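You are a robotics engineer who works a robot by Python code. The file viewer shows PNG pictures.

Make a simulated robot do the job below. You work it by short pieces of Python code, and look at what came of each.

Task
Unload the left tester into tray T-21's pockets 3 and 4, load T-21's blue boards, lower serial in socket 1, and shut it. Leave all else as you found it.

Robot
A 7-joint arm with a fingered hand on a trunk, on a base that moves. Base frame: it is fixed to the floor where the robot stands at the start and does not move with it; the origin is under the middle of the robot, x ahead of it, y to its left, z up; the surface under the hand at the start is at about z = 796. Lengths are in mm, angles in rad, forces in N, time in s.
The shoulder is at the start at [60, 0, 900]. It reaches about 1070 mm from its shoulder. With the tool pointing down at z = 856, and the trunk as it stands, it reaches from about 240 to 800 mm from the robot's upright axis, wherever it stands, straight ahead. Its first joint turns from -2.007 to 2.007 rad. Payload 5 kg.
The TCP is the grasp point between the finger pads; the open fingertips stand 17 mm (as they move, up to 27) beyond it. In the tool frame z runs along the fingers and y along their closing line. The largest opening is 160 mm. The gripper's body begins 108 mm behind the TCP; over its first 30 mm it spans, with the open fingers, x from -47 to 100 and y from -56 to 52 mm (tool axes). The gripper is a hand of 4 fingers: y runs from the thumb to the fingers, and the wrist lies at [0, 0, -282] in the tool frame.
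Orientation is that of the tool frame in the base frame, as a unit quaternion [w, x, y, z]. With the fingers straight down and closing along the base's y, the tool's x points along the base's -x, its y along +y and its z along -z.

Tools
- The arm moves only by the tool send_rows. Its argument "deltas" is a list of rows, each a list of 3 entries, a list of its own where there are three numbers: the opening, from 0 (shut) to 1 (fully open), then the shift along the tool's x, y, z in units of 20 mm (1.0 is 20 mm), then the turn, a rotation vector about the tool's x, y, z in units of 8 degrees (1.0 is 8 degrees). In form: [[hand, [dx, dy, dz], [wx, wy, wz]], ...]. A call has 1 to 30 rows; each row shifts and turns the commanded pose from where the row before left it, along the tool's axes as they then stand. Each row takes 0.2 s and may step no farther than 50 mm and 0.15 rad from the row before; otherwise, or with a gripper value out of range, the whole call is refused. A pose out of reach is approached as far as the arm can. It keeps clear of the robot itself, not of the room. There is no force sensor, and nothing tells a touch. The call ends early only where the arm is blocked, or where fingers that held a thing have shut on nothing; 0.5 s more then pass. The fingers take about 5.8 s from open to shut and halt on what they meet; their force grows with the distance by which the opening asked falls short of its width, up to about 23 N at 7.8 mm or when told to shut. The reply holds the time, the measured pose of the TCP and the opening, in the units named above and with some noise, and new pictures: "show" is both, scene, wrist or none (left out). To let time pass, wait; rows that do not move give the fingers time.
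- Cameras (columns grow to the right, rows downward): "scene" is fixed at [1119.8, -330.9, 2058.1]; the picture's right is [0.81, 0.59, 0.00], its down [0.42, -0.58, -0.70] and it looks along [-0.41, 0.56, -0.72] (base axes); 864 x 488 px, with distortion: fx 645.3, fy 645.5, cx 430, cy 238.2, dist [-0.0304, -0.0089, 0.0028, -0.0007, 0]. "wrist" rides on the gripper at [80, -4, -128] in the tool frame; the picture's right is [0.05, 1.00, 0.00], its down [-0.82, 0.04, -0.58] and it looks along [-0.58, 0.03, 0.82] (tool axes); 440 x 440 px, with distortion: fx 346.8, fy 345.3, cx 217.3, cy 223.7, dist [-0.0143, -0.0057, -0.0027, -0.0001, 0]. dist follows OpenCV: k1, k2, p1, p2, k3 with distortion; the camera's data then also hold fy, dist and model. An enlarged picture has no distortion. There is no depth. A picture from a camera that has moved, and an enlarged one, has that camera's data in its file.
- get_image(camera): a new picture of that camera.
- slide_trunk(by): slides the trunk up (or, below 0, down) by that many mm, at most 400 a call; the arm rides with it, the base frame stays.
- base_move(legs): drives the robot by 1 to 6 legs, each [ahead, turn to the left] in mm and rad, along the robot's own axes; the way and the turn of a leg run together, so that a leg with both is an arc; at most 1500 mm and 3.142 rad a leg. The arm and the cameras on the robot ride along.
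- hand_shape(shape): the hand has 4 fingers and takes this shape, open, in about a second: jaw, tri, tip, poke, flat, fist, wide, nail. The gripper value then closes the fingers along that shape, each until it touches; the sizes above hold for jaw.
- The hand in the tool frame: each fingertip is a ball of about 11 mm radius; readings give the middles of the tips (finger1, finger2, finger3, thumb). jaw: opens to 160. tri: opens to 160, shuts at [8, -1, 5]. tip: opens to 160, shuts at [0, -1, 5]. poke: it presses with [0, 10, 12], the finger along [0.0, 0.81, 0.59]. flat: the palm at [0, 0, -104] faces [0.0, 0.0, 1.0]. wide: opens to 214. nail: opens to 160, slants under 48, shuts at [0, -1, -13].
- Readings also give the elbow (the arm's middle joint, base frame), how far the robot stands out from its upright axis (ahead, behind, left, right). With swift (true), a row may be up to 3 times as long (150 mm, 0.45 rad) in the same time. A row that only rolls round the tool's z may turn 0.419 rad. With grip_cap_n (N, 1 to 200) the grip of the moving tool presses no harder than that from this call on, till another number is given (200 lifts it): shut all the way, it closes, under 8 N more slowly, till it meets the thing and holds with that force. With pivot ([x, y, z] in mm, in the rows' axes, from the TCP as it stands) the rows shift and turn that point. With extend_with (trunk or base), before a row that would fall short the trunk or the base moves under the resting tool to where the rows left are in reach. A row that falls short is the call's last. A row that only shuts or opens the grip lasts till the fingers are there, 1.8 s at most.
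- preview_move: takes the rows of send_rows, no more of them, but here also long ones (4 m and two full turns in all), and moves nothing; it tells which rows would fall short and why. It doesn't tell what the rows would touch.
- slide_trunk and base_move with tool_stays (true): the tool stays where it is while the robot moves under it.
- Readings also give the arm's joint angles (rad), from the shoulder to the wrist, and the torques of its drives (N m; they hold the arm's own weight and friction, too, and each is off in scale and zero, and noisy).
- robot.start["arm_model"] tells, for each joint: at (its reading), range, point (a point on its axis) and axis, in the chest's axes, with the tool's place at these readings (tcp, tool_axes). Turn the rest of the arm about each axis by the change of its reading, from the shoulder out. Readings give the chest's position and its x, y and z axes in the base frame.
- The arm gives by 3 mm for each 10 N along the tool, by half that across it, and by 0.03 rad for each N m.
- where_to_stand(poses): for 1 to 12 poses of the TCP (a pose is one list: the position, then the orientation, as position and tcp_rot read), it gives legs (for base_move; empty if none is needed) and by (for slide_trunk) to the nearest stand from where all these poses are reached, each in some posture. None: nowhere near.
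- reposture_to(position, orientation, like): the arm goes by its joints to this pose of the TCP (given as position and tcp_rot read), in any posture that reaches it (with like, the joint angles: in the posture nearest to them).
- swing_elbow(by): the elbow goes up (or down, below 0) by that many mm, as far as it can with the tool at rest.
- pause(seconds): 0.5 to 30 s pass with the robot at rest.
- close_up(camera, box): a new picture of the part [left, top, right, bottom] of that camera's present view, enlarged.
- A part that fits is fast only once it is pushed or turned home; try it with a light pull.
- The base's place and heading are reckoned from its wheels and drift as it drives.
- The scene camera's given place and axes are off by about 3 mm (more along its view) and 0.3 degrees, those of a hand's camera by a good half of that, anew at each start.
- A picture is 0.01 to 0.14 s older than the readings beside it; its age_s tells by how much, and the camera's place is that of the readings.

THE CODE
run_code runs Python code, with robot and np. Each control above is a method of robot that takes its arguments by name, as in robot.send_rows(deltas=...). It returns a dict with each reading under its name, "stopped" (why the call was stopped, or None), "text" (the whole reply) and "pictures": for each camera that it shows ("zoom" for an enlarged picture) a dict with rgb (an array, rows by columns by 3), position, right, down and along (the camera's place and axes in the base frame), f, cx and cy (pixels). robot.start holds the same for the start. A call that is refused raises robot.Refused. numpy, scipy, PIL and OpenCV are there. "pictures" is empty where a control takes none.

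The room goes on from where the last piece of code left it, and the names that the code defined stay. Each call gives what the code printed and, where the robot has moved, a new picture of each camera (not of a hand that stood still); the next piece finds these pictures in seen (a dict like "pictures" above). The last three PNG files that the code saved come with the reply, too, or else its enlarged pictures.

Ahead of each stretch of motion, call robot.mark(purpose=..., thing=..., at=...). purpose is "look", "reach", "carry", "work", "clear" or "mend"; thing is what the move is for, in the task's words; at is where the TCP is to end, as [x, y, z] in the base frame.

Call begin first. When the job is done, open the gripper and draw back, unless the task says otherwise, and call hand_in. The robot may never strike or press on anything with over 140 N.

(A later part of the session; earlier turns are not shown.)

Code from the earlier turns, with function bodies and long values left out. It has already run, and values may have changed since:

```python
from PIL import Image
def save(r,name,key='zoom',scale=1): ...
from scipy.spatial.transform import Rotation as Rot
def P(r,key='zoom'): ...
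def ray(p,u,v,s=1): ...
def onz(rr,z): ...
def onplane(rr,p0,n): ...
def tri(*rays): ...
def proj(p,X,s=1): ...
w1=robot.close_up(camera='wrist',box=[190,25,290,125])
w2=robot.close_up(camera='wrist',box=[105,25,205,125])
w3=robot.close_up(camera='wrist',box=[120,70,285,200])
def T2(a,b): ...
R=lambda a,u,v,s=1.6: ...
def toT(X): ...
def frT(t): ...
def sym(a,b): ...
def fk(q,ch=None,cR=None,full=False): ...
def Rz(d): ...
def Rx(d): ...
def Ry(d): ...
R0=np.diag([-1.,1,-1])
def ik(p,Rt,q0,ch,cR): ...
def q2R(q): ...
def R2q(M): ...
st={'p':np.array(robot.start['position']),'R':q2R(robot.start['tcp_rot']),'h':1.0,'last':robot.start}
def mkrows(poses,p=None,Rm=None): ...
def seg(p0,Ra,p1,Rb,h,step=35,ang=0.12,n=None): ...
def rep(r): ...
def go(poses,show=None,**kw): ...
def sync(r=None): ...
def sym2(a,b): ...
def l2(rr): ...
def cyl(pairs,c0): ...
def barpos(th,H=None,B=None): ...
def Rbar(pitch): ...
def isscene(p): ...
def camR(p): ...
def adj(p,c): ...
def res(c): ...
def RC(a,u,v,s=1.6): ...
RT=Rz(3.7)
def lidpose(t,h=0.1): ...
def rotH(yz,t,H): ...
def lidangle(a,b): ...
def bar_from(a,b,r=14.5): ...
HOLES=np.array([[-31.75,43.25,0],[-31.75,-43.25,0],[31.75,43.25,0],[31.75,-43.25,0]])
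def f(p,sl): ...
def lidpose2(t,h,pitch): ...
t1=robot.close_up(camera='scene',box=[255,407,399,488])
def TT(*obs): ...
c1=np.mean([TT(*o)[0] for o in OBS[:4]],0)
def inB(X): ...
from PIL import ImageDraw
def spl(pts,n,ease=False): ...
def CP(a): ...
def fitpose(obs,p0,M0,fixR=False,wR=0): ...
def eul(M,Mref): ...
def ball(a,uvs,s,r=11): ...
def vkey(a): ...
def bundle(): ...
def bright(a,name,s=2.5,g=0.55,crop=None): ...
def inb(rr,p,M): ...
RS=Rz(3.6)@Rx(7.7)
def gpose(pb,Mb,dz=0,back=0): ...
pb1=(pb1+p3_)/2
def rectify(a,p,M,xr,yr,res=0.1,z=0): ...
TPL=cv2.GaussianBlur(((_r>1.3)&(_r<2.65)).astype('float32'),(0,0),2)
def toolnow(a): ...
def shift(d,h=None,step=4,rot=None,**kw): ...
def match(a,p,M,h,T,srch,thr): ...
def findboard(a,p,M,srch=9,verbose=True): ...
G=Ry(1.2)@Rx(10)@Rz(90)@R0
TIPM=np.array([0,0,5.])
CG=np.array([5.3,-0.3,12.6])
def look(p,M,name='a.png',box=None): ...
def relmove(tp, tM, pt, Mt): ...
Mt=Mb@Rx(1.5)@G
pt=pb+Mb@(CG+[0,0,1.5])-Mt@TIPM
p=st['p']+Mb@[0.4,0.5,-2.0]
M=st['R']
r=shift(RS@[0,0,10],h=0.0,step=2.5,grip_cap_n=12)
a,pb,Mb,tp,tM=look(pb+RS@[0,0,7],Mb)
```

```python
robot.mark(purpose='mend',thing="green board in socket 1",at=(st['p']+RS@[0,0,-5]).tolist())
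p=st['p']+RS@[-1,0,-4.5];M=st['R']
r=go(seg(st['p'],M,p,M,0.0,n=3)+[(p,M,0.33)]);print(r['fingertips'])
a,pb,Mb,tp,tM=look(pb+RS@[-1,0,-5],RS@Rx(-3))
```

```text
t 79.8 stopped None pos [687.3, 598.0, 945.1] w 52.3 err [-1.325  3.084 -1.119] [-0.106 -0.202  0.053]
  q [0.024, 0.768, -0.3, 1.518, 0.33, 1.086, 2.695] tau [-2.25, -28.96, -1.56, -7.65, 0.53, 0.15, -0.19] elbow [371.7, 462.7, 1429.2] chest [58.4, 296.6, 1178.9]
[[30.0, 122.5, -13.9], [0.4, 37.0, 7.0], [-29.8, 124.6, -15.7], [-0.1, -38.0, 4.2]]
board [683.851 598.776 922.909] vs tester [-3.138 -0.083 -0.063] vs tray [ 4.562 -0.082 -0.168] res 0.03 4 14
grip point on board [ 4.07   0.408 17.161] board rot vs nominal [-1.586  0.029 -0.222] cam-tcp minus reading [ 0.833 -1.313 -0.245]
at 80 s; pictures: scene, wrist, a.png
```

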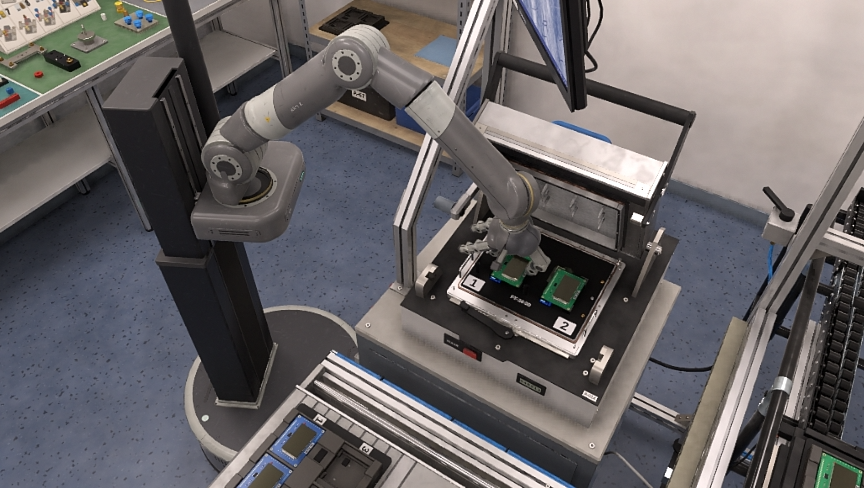

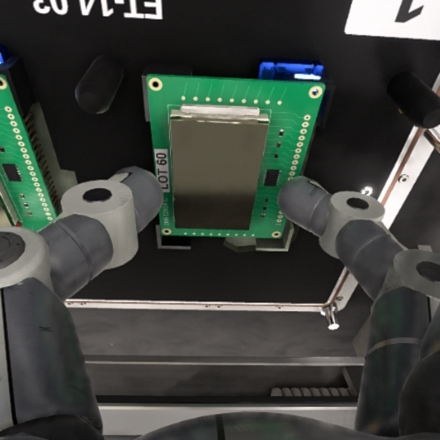

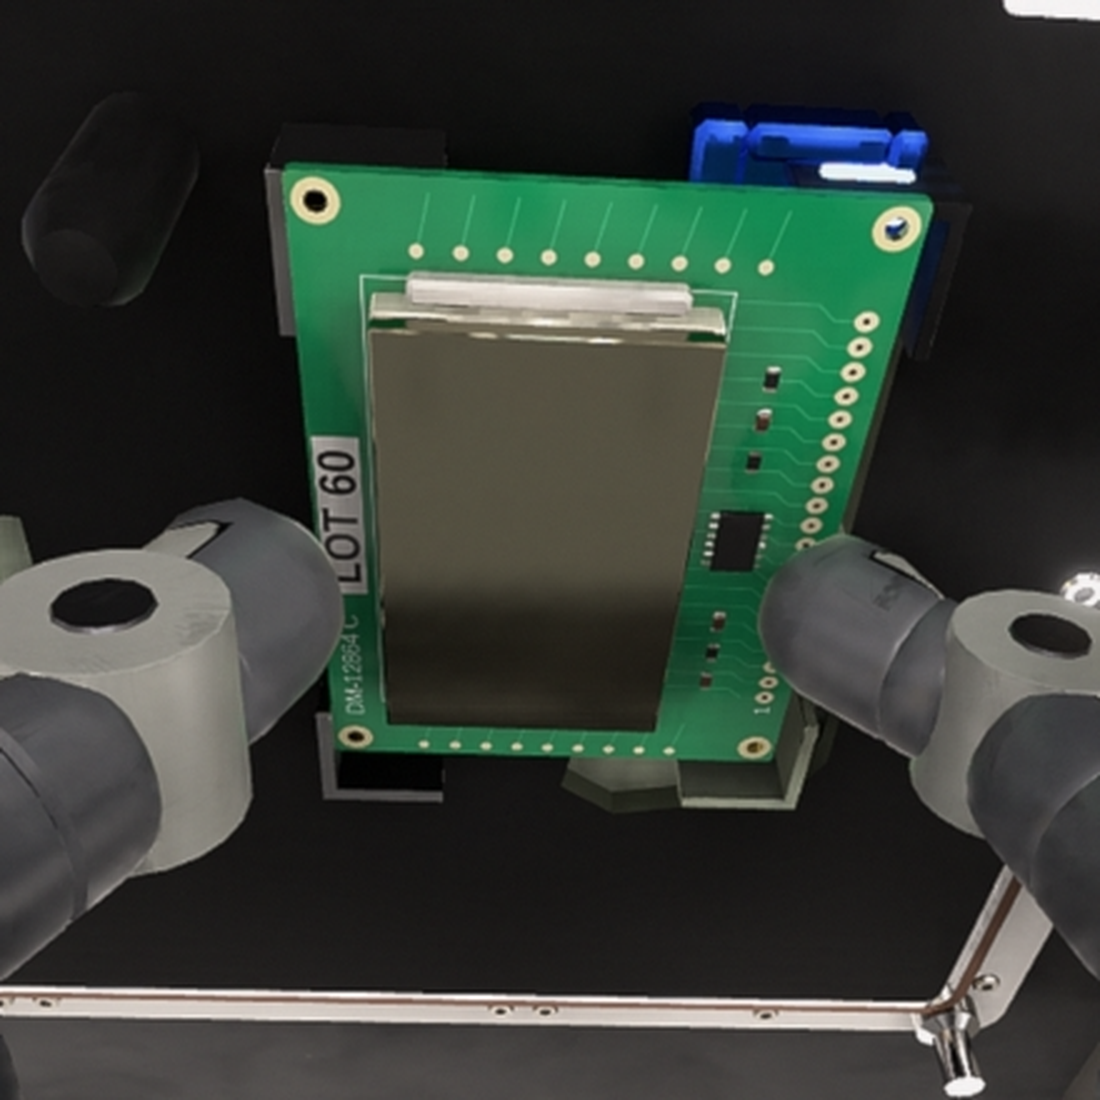

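```python
G=Ry(2.4)@Rx(10)@Rz(90)@R0;CG=np.array([3.6,1.2,12.7])
Mt=Mb@Rx(1.0)@G;pt=pb+Mb@(CG+[0,0,-1.2])-Mt@TIPM
p,M=relmove(tp,tM,pt,Mt);print(toT(p-282*M[:,2]))
robot.mark(purpose='mend',thing="green board in socket 1",at=p.tolist())
r=go(seg(st['p'],st['R'],p,M,0.33,n=4));print(r['fingertips'])
a,pb,Mb,tp,tM=look(pb,Mb)
```

```text
[ -35.296  112.685 1211.801]
t 81.1 stopped None pos [687.7, 596.5, 940.7] w 53.0 err [-0.485  0.319  0.051] [0.008 0.377 0.165]
  q [0.026, 0.796, -0.304, 1.478, 0.305, 1.136, 2.702] tau [-2.18, -26.87, -0.91, -7.56, 0.53, 0.05, -0.3] elbow [377.6, 465.4, 1421.4] chest [58.1, 296.4, 1179.0]
[[30.0, 122.5, -13.9], [0.2, 37.1, 5.9], [-29.8, 124.6, -15.7], [-0.1, -38.0, 4.2]]
board [683.051 600.487 922.056] vs tester [-3.176  0.038 -0.094] vs tray [ 4.524  0.041 -0.191] res 0.03 4 14
grip point on board [ 4.647  0.139 13.237] board rot vs nominal [-1.142 -0.538 -0.047] cam-tcp minus reading [ 0.395  2.037 -0.633]
at 81 s; pictures: scene, wrist, a.png
```

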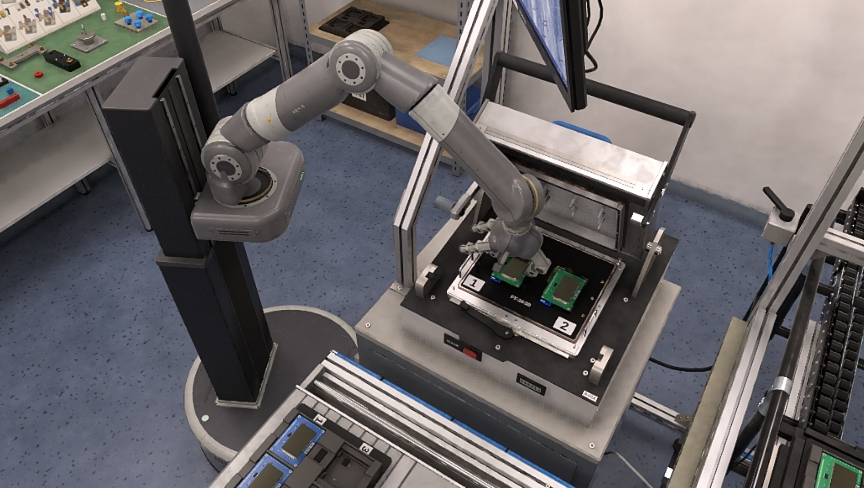

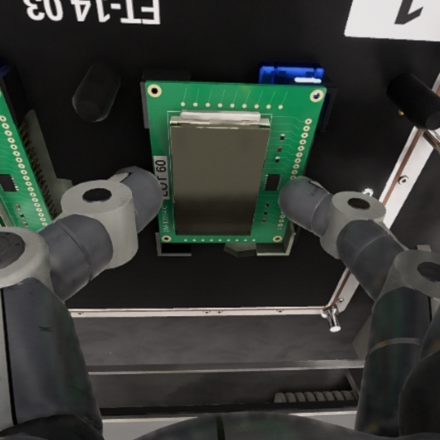

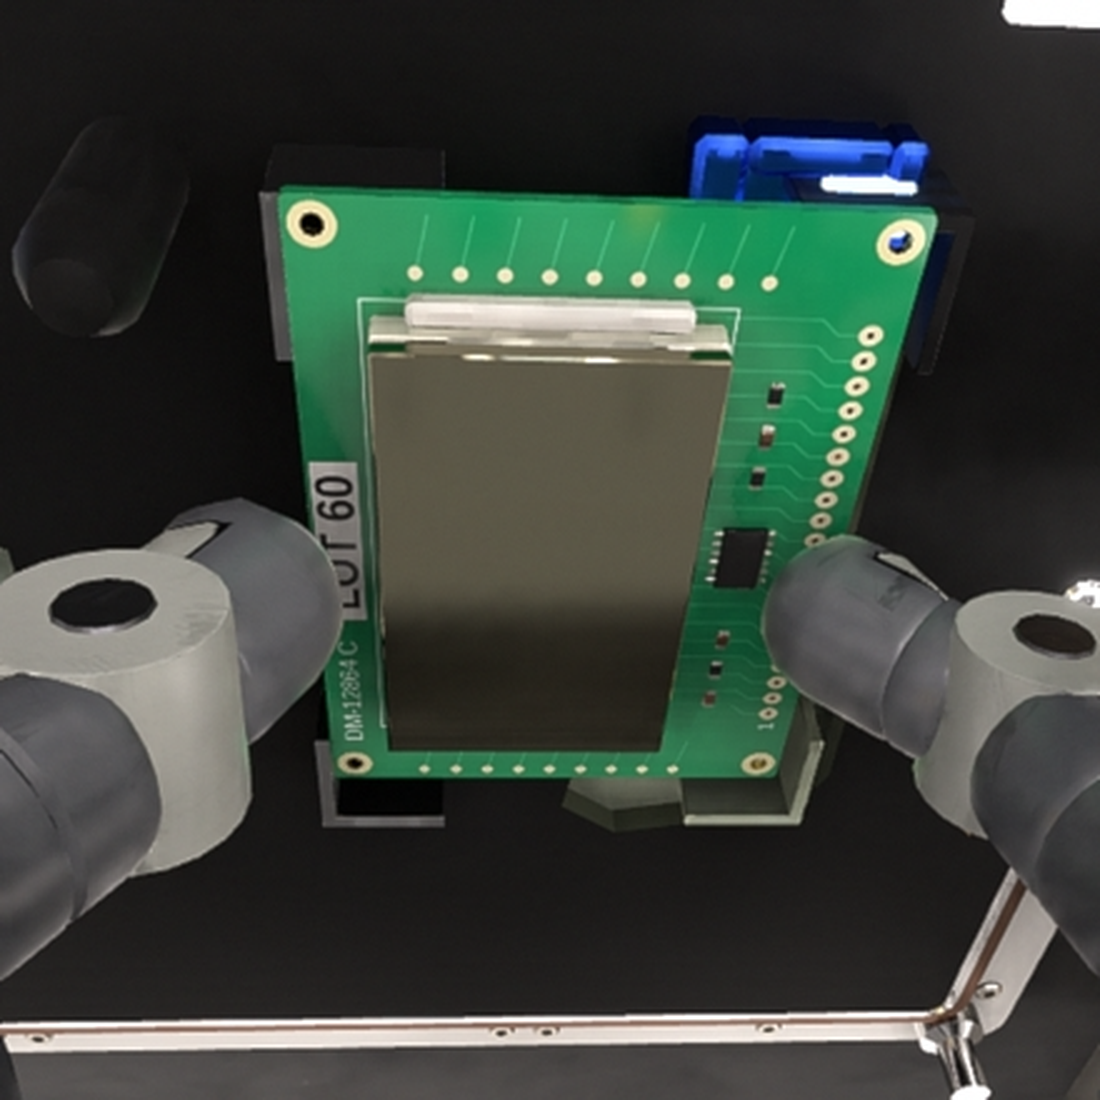

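```python
r=go([(st['p'],st['R'],0.0)],grip_cap_n=9);print(r['fingertips'])
a,pb,Mb,tp,tM=look(pb,Mb)
```

```text
t 83.0 stopped None pos [687.4, 596.8, 941.0] w 37.2 err [-0.785  0.619  0.351] [0.008 0.377 0.165]
  q [0.024, 0.796, -0.304, 1.477, 0.304, 1.14, 2.702] tau [-2.5, -26.8, -1.07, -8.3, 0.38, -0.28, -0.23] elbow [375.9, 467.0, 1422.2] chest [58.0, 296.3, 1179.0]
[[30.2, 109.7, -3.0], [-0.4, 29.0, 5.5], [-30.1, 110.2, -3.8], [0.3, -31.0, 3.4]]
board [683.075 600.483 922.008] vs tester [-3.157  0.049 -0.095] vs tray [ 4.543  0.052 -0.192] res 0.03 4 14
grip point on board [ 4.283  0.524 13.515] board rot vs nominal [-1.145 -0.624 -0.027] cam-tcp minus reading [ 0.345  2.067 -0.676]
at 83 s; pictures: scene, wrist, a.png
```

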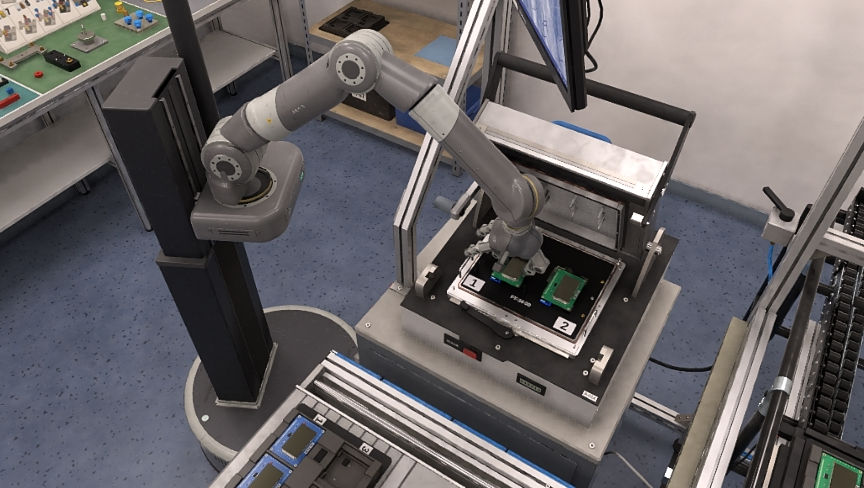

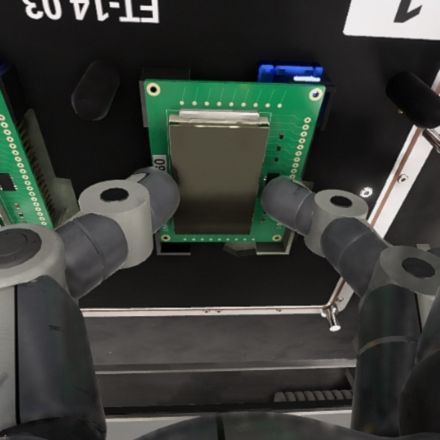

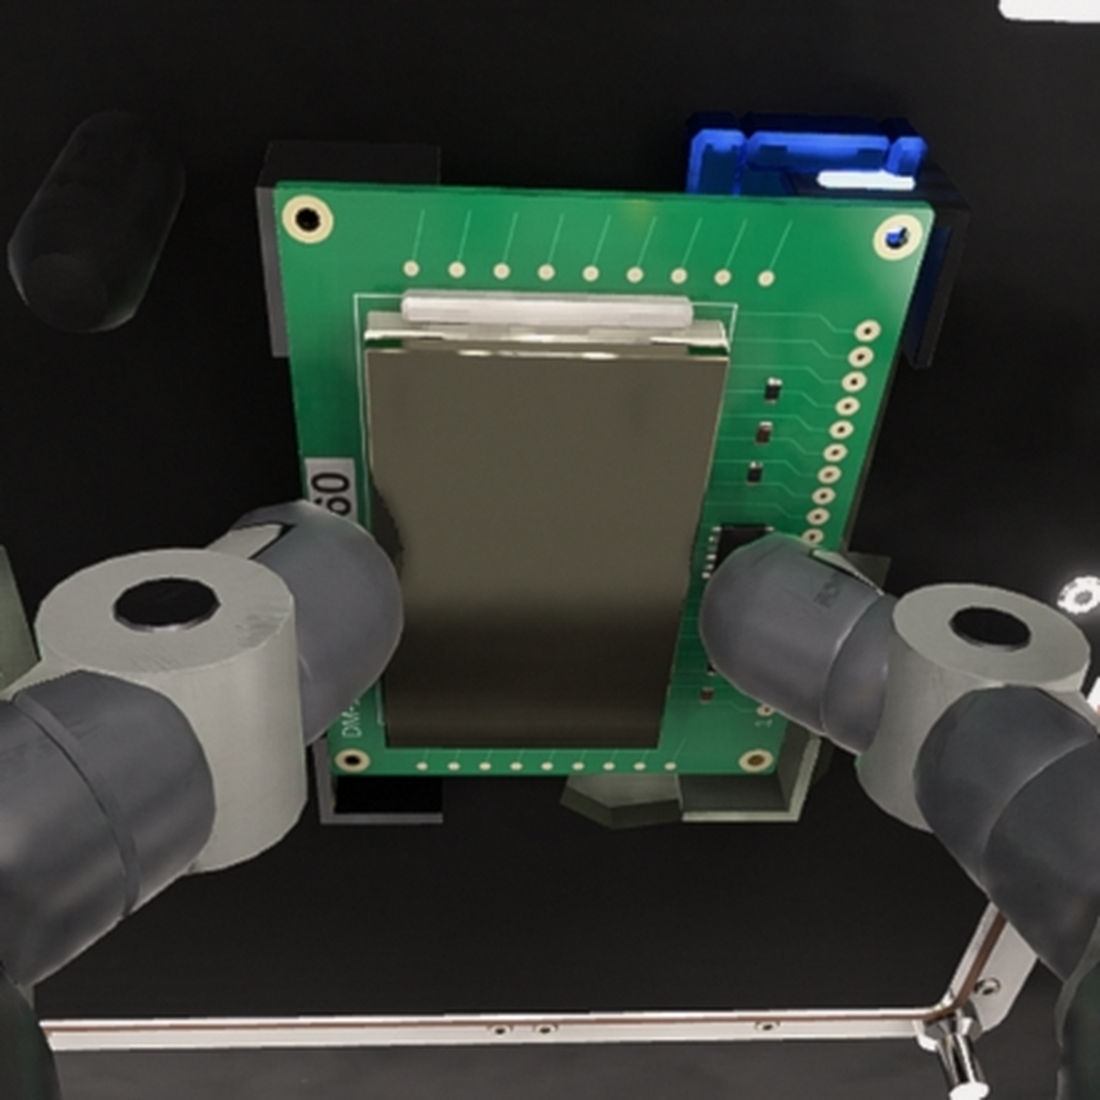

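```python
robot.mark(purpose='carry',thing="green board from socket 1 to pocket 3",at=[656,20,840])
r=shift(RS@[0,0,14],h=0.0,step=3.5);print(r['fingertips'])
a,pb,Mb,tp,tM=look(pb+RS@[0,0,12],Mb)
```

```text
t 84.3 stopped None pos [688.7, 597.8, 952.6] w 37.9 err [ 0.397  3.491 -1.923] [-0.147 -0.122  0.18 ]
  q [0.016, 0.77, -0.314, 1.489, 0.297, 1.141, 2.707] tau [-2.43, -28.97, -1.78, -8.28, 0.39, 0.32, -0.2] elbow [371.8, 467.5, 1430.0] chest [58.6, 296.5, 1178.9]
[[30.4, 102.4, 1.2], [-0.4, 29.0, 5.5], [-30.0, 101.0, 0.9], [0.3, -31.0, 3.4]]
board [684.459 600.701 935.143] vs tester [-2.97  -0.59   0.141] vs tray [ 4.729 -0.602  0.001] res 0.04 4 14
grip point on board [ 4.311  0.568 13.662] board rot vs nominal [-0.934 -0.536  0.022] cam-tcp minus reading [0.241 1.276 1.059]
at 84 s; pictures: scene, wrist, a.png
```

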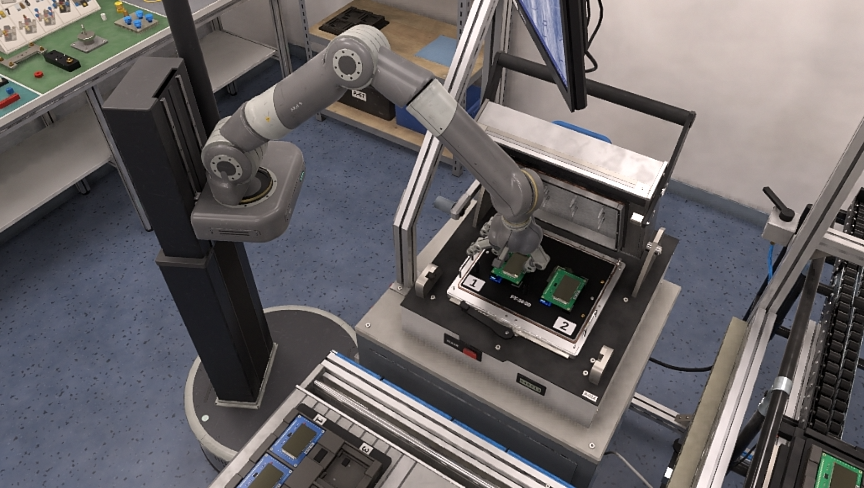

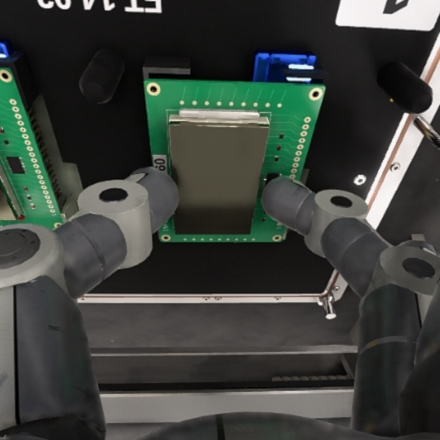

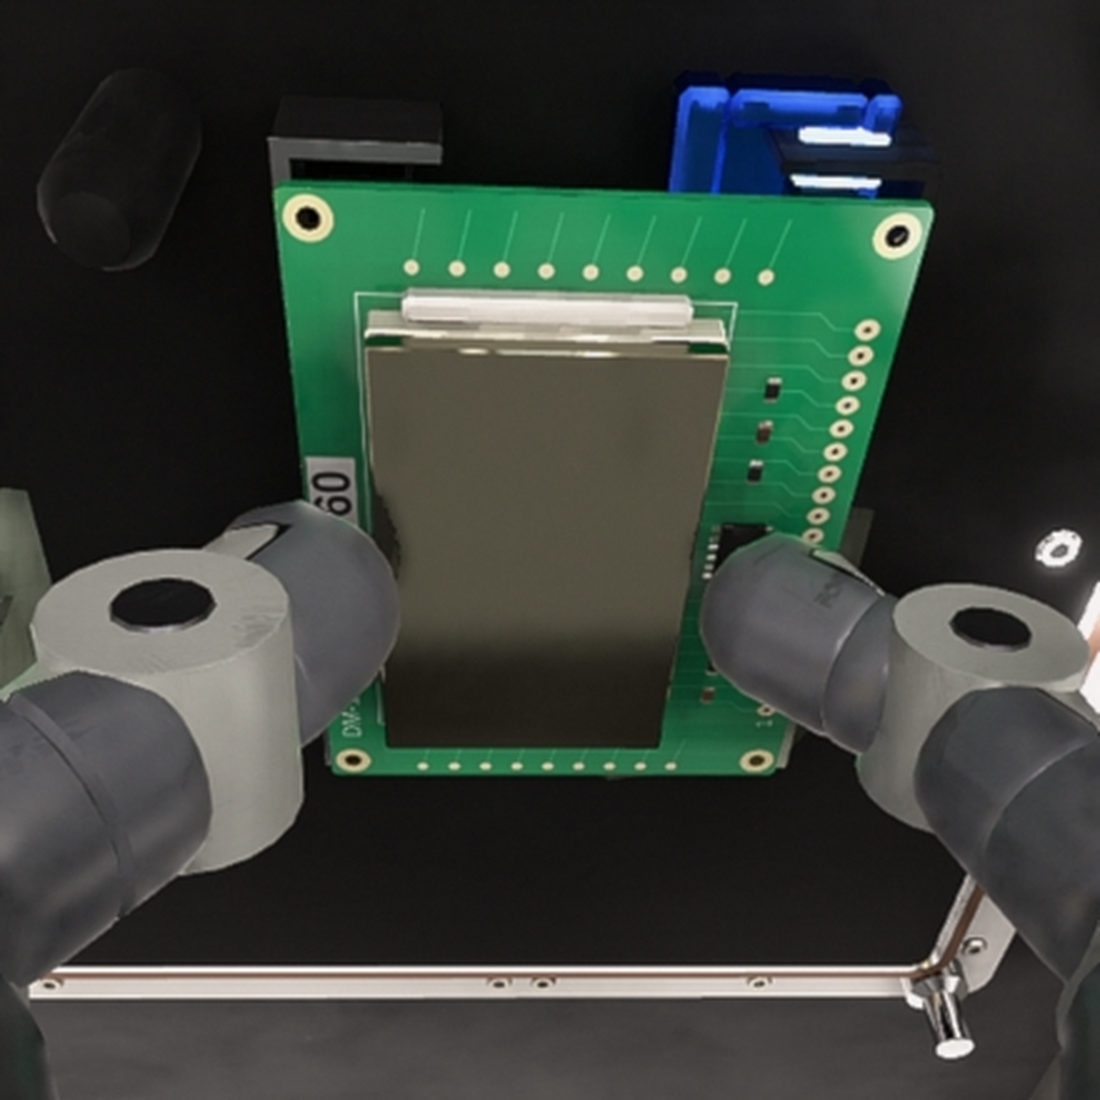

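```python
held=(tM.T@(pb-tp),tM.T@Mb)
q1,N1=findboard(w1,c1,RT);q2,N2=findboard(w2,c1+RT@[0,-102,0],RT)
print(RT.T@(q2-q1))
qs,Ns=findboard(t1,c1,RT)
def gridimg(a,p,M,xr,yr,z,name,res=0.15,gain=2.0,marks=()):
    im=rectify(a,p,M,xr,yr,res,z).astype(float);im=Image.fromarray(np.clip(im*gain,0,255).astype('uint8')[::-1]);d=ImageDraw.Draw(im)
    f=lambda x,y:((x-xr[0])/res,im.height-1-(y-yr[0])/res)
    for x in range(int(np.ceil(xr[0]/10))*10,int(xr[1])+1,10):
        d.text((f(x,0)[0]-8,0),str(x),fill='yellow')
        for y in range(int(np.ceil(yr[0]/10))*10,int(yr[1])+1,10):
            u,v=f(x,y);d.line([u-2,v,u+2,v],fill='red');d.line([u,v-2,u,v+2],fill='red');d.text((0,v-5),str(y),fill='yellow')
    for m in marks: d.line([f(*q[:2]) for q in m],fill='cyan')
    im.save(name)
gridimg(w3,q1,RT,(20,180),(-160,65),3,'a.png',res=0.18)
gridimg(w1,q1,RT,(-60,70),(-60,60),3,'b.png',res=0.12,gain=1.6)
qs2,_,_=fitpose([match(t1,qs,Ns,h,TPL,3,.6) for h in HOLES],qs,RT,True);print(qs2)
gridimg(t1,qs2,RT,(-60,180),(-70,65),3,'c.png',res=0.17,gain=1.6)
```

```text
board [530.593  17.096 822.594] vs tester [-7.634  0.101  0.207] vs tray [0.066 0.087 0.114] res 0.03 4 14
board [537.368 -84.694 822.435] vs tester [-7.893 -0.018  0.158] vs tray [-0.193 -0.028  0.057] res 0.04 4 14
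[   0.192 -102.015   -0.159]
board [529.483  17.92  819.387] vs tester [-7.728 -0.18   0.035] vs tray [-0.028 -0.181 -0.077] res 0.03 4 14
[529.285  18.045 818.976]
at 84 s; pictures: a.png, b.png, c.png
```

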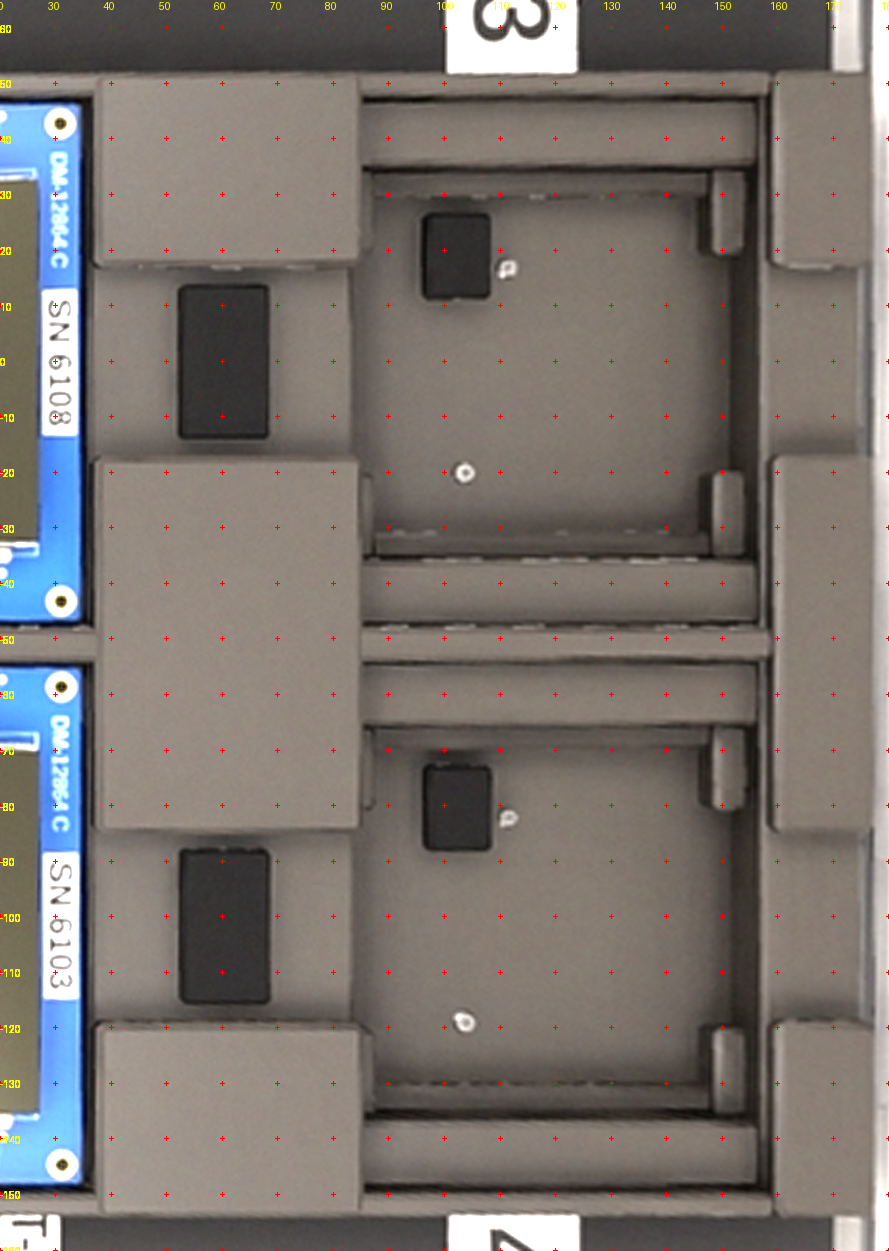

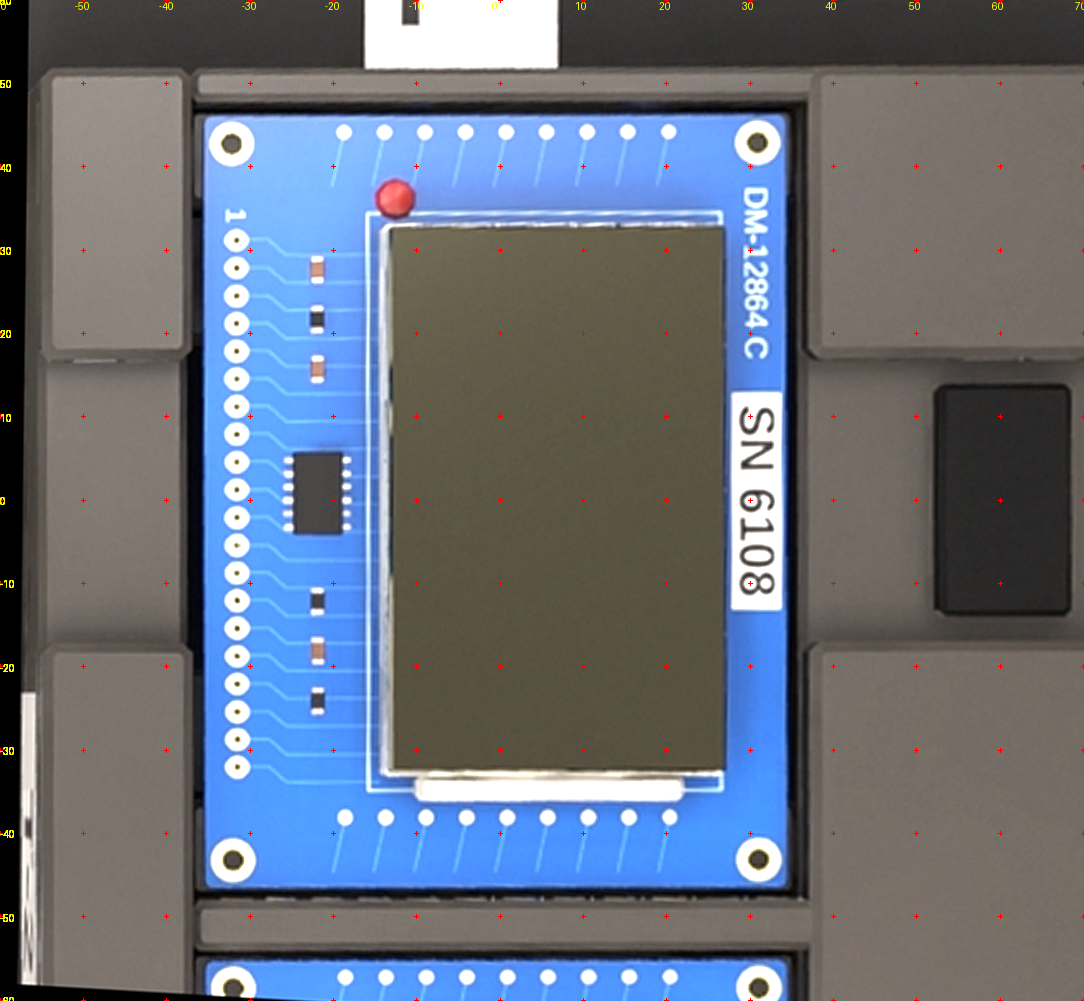

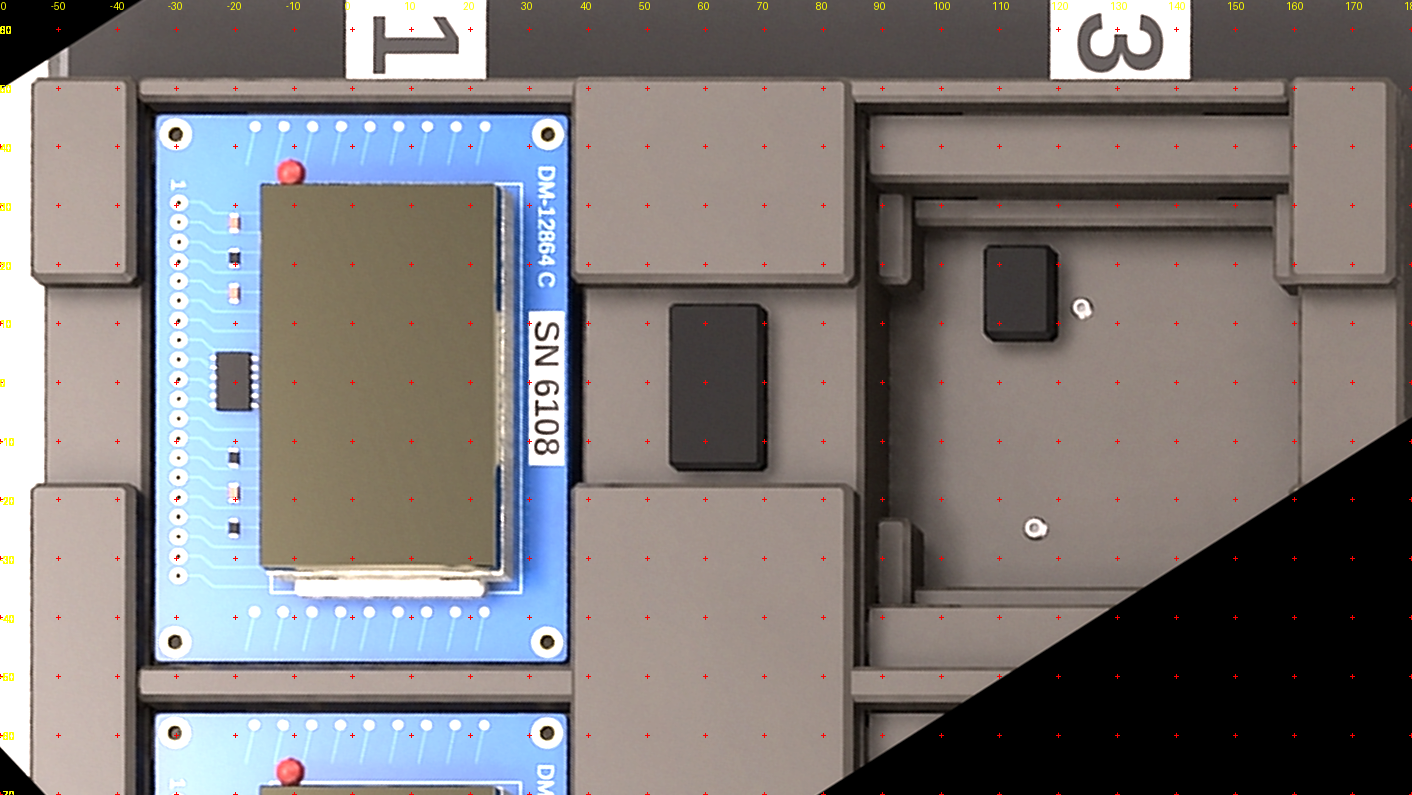

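```python
RT=Rz(3.75)
T1=np.array([531.1,13.4,822.5]);POCK={1:np.array([0,0,0.]),2:np.array([0,-102,0.]),3:np.array([122,0,0.]),4:np.array([122,-102,0.])}
def tool_for(pb,Mb): M=Mb@held[1].T;return pb-M@held[0],M
def carry(bpts,Mend,n,h):
    pe,Me=tool_for(np.array(bpts[-1],float),Mend);off0=-st['R']@held[0];off1=pe-bpts[-1]
    pts=[st['p']]+[np.array(b)+off0+(off1-off0)*(i+1)/len(bpts) for i,b in enumerate(bpts)]
    return flow(pts,Me,n,h)
def flow(pts,Me,n,h,r0=0.0,r1=1.0):
    P_=spl(pts,n,True);rv=Rot.from_matrix(st['R'].T@Me).as_rotvec()
    return [(P_[i],st['R']@Rot.from_rotvec(rv*np.interp((i+1)/n,[r0,r1],[0,1])).as_matrix(),h) for i in range(n)]
tgt=T1+RT@POCK[3]
path=carry([(686,575,968),(690,480,985),(688,380,975),(672,200,920),(656,65,878),tgt+[0,4,38]],RT@Ry(2),28,0.0)
print(max(np.linalg.norm(x[1])*20 for x in mkrows(path)))
pv=robot.preview_move(deltas=mkrows(path));print(pv['text'])
if pv['text'].startswith('every'):
    robot.mark(purpose='carry',thing="green board from socket 1 to pocket 3",at=tool_for(tgt,RT)[0].tolist())
    r=go(path);print(r['fingertips'])
    a,pb,Mb,tp,tM=look(st['p']+st['R']@held[0],st['R']@held[1],box=[50,0,390,340])
    b=robot.close_up(camera='scene',box=[250,370,430,488]);save(b,'b.png',scale=1.6)
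    e1=robot.close_up(camera='scene',box=[470,235,610,325]);bright(e1,'c.png',1.6)
```

```text
30.003774443690098
every row is in reach
fingertips at the last pose, as now bent (base frame): [[557.0, -9.0, 881.0], [629.0, 26.0, 875.0], [556.0, 50.0, 892.0], [689.0, 30.0, 872.0]]
t 85.2 stopped stopped in row 3: the held thing left the tool; the commanded pose is now the measured one pos [689.2, 583.0, 977.2] w 20.2 err [ 31.14  557.66   98.306] [ 4.492 -1.97  -0.187]
  q [0.024, 0.738, -0.332, 1.478, 0.255, 1.204, 2.691] tau [-2.49, -27.69, -1.36, -7.96, 0.35, 0.31, -0.26] elbow [362.0, 460.6, 1440.7] chest [58.2, 296.3, 1179.0]
time_s: 85.2
position: [689.2, 583.0, 977.2]
tcp_rot: [-0.074, 0.722, -0.679, -0.113]
width: 20.2
shape: tip
fingertips: [[29.2, 117.7, -9.7], [-0.2, 19.6, 6.6], [-29.3, 117.6, -8.8], [-0.4, -23.8, 3.6]]
joint angles: [0.024, 0.738, -0.332, 1.478, 0.255, 1.204, 2.691]
joint torques: [-2.49, -27.69, -1.36, -7.96, 0.35, 0.31, -0.26]
elbow: [362.0, 460.6, 1440.7]
joints allow a turn about the tool's z of: [1.396, -6.283]
trunk travel left (down, up): [-788.0, 202.0]
robot x, y, heading: [62.0, 293.2, 0.548]
stands out: [763.0, 302.0, 345.0, 345.0]
chest position: [58.2, 296.3, 1179.0]
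chest axes: [[0.8552, 0.5182, 0.0002], [-0.5182, 0.8552, 0.0001], [-0.0001, -0.0001, 1.0]]
stopped in row 3: the held thing left the tool; the commanded pose is now the measured one
[[29.2, 117.7, -9.7], [-0.2, 19.6, 6.6], [-29.3, 117.6, -8.8], [-0.4, -23.8, 3.6]]
Traceback (most recent call last):
  File "code42", line 6, in look
    pb,Mb=findboard(a,p,M);tp,tM=toolnow(a)
          ~~~~~~~~~^^^^^^^
  File "code41", line 14, in findboard
    p,M,e=fitpose(obs,p,M,len(obs)<3);srch=2.5
          ~~~~~~~^^^^^^^^^^^^^^^^^^^^
  File "code30", line 9, in fitpose
    s=least_squares(f,[*p0,0,0,0]);return s.x[:3],Rot.from_rotvec(s.x[3:]).as_matrix()@M0,np.abs(s.fun).max()
  File "code30", line 8, in f
    return np.r_[np.concatenate([np.cross(x[:3]+M@h-o,d) for h,(o,d) in obs]),x[3:]*(1 if fixR else wR)]
                 ~~~~~~~~~~~~~~^^^^^^^^^^^^^^^^^^^^^^^^^^^^^^^^^^^^^^^^^^^^^^
ValueError: need at least one array to concatenate
at 85 s; pictures: scene, wrist, a.png
```

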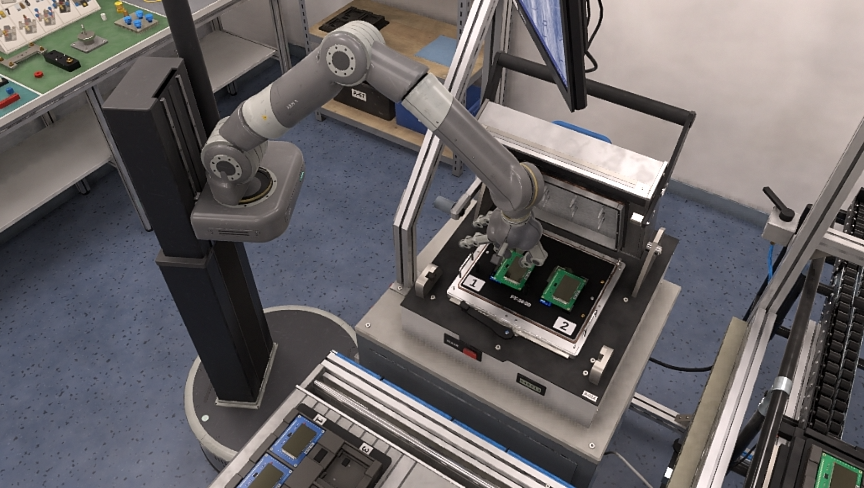

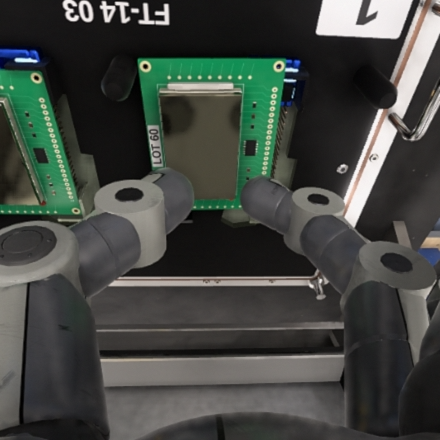

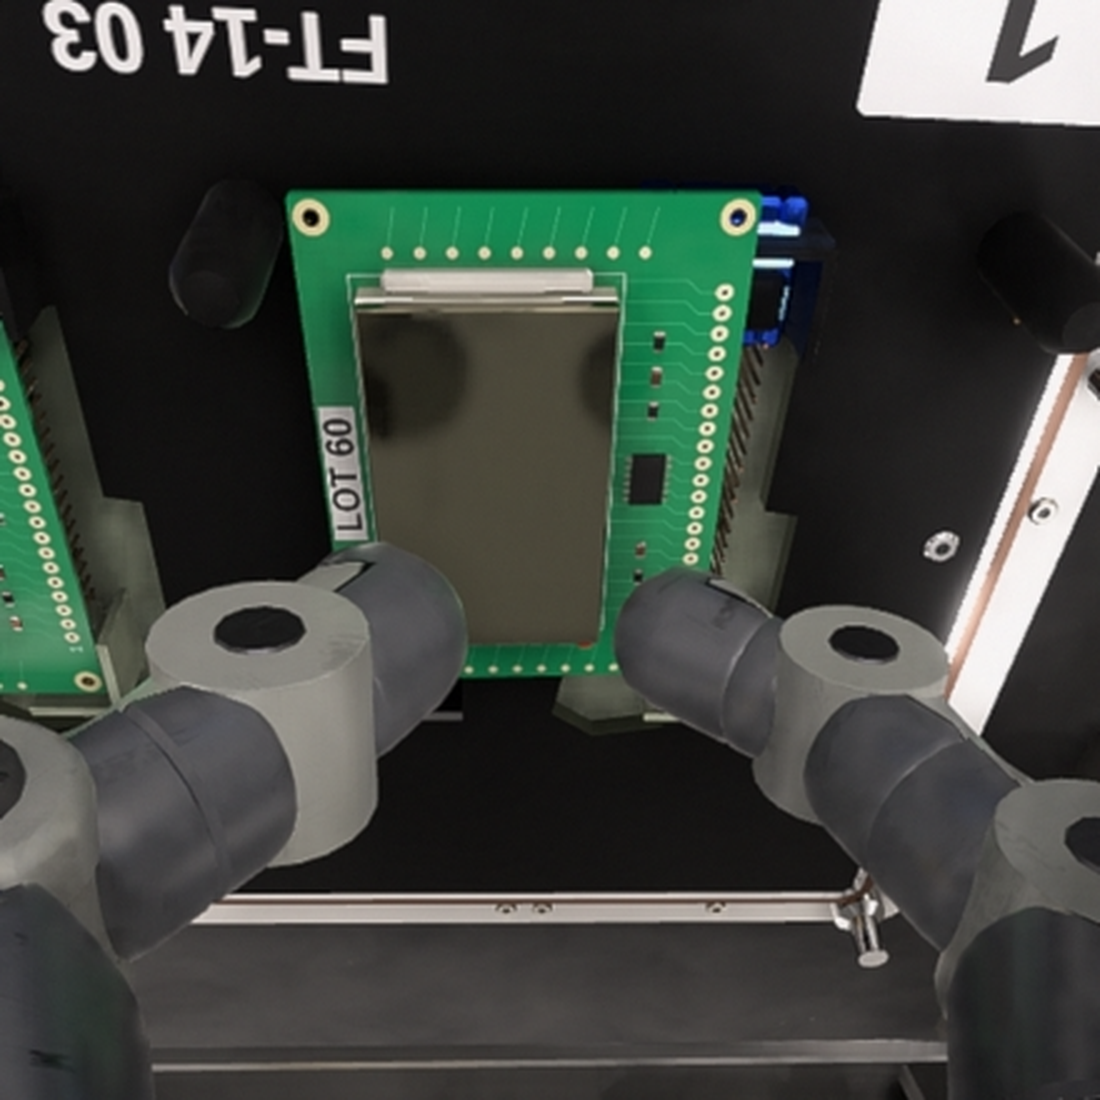

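```python
sync()
m1=robot.close_up(camera='wrist',box=[50,0,390,340])
o=[(HOLES[3],RC(m1,311,217,2.5)),(HOLES[1],RC(m1,738,217,2.5)),(np.array([1.4,44.6,0]),RC(m1,517,668,2.5)),(np.array([-13.3,44.6,0]),RC(m1,589,668,2.5))]
pb,Mb,e=fitpose(o,pb1,RS);print(e);pb,Mb=findboard(m1,pb,Mb,3);tp,tM=toolnow(m1);print(RS.T@(pb-pb1))
m2=robot.close_up(camera='scene',box=[460,225,580,305]);save(m2,'b.png',scale=1.6)
m3=robot.close_up(camera='wrist',box=[135,145,295,245]);bright(m3,'a.png',3,0.7)
```

```text
0.10286675375455445
board [691.089 594.111 923.456] vs tester [ 0.001 -0.539  2.026] vs tray [ 7.699 -0.685  1.837] res 0.17 2 9
[ 9.944 -9.65   4.75 ]
at 86 s; pictures: b.png, a.png
```

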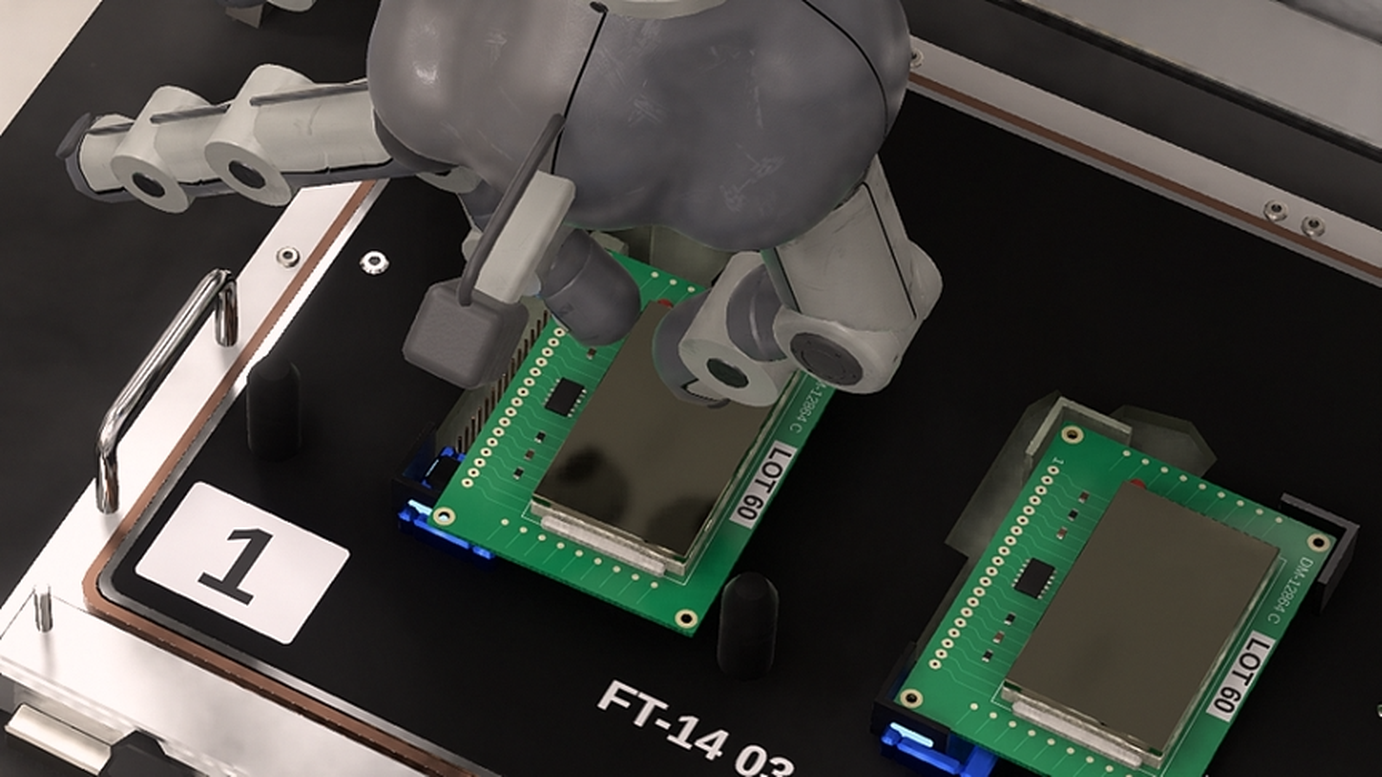

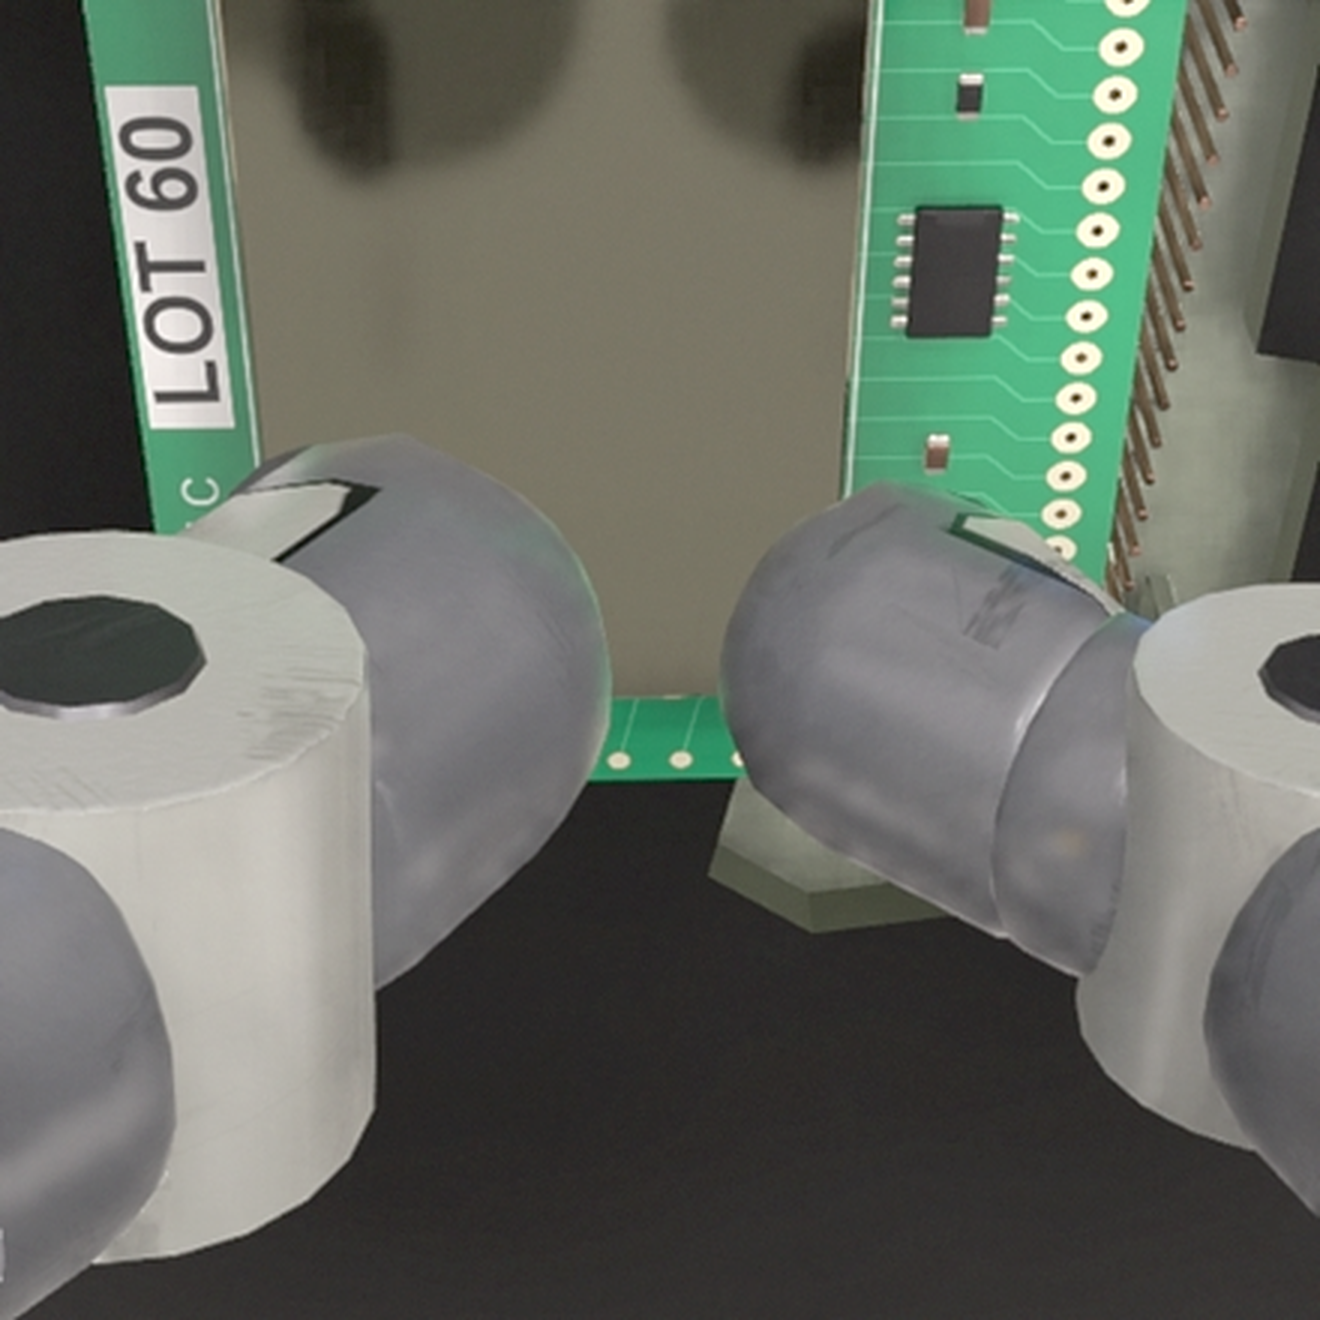

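```python
G=Ry(0)@Rx(9)@Rz(90)@R0;CG=np.array([0,0,12.2])
Mt=Mb@G;pt=pb+Mb@(CG+[0,0,1.5])-Mt@TIPM
p,M=relmove(tp,tM,pt,Mt);print(toT(p-282*M[:,2]))
robot.mark(purpose='mend',thing="green board in socket 1",at=p.tolist())
r=go(flow([st['p'],p+Mb@[0,0,12],p],M,9,0.36,0,0.7));print(r['fingertips'])
a,pb,Mb,tp,tM=look(pb,Mb)
```

```text
[ -46.717  101.851 1212.437]
t 88.0 stopped None pos [690.2, 589.9, 942.9] w 56.7 err [ 0.071 -0.107  0.518] [ 0.236  0.298 -0.148]
  q [0.037, 0.757, -0.297, 1.545, 0.363, 1.049, 2.642] tau [-2.09, -27.66, -1.42, -7.91, 0.32, 0.33, -0.18] elbow [370.1, 460.1, 1435.4] chest [58.5, 296.6, 1179.0]
[[30.7, 125.1, -15.5], [0.5, 40.3, 7.6], [-29.8, 124.3, -14.8], [-0.3, -41.9, 4.0]]
board [691.249 593.64  923.786] vs tester [ 0.016 -0.027  2.092] vs tray [ 7.714 -0.178  1.937] res 0.04 4 14
grip point on board [-0.941  0.406 13.858] board rot vs nominal [-0.202  0.343  0.407] cam-tcp minus reading [ 0.266  0.736 -0.549]
at 88 s; pictures: scene, wrist, a.png
```

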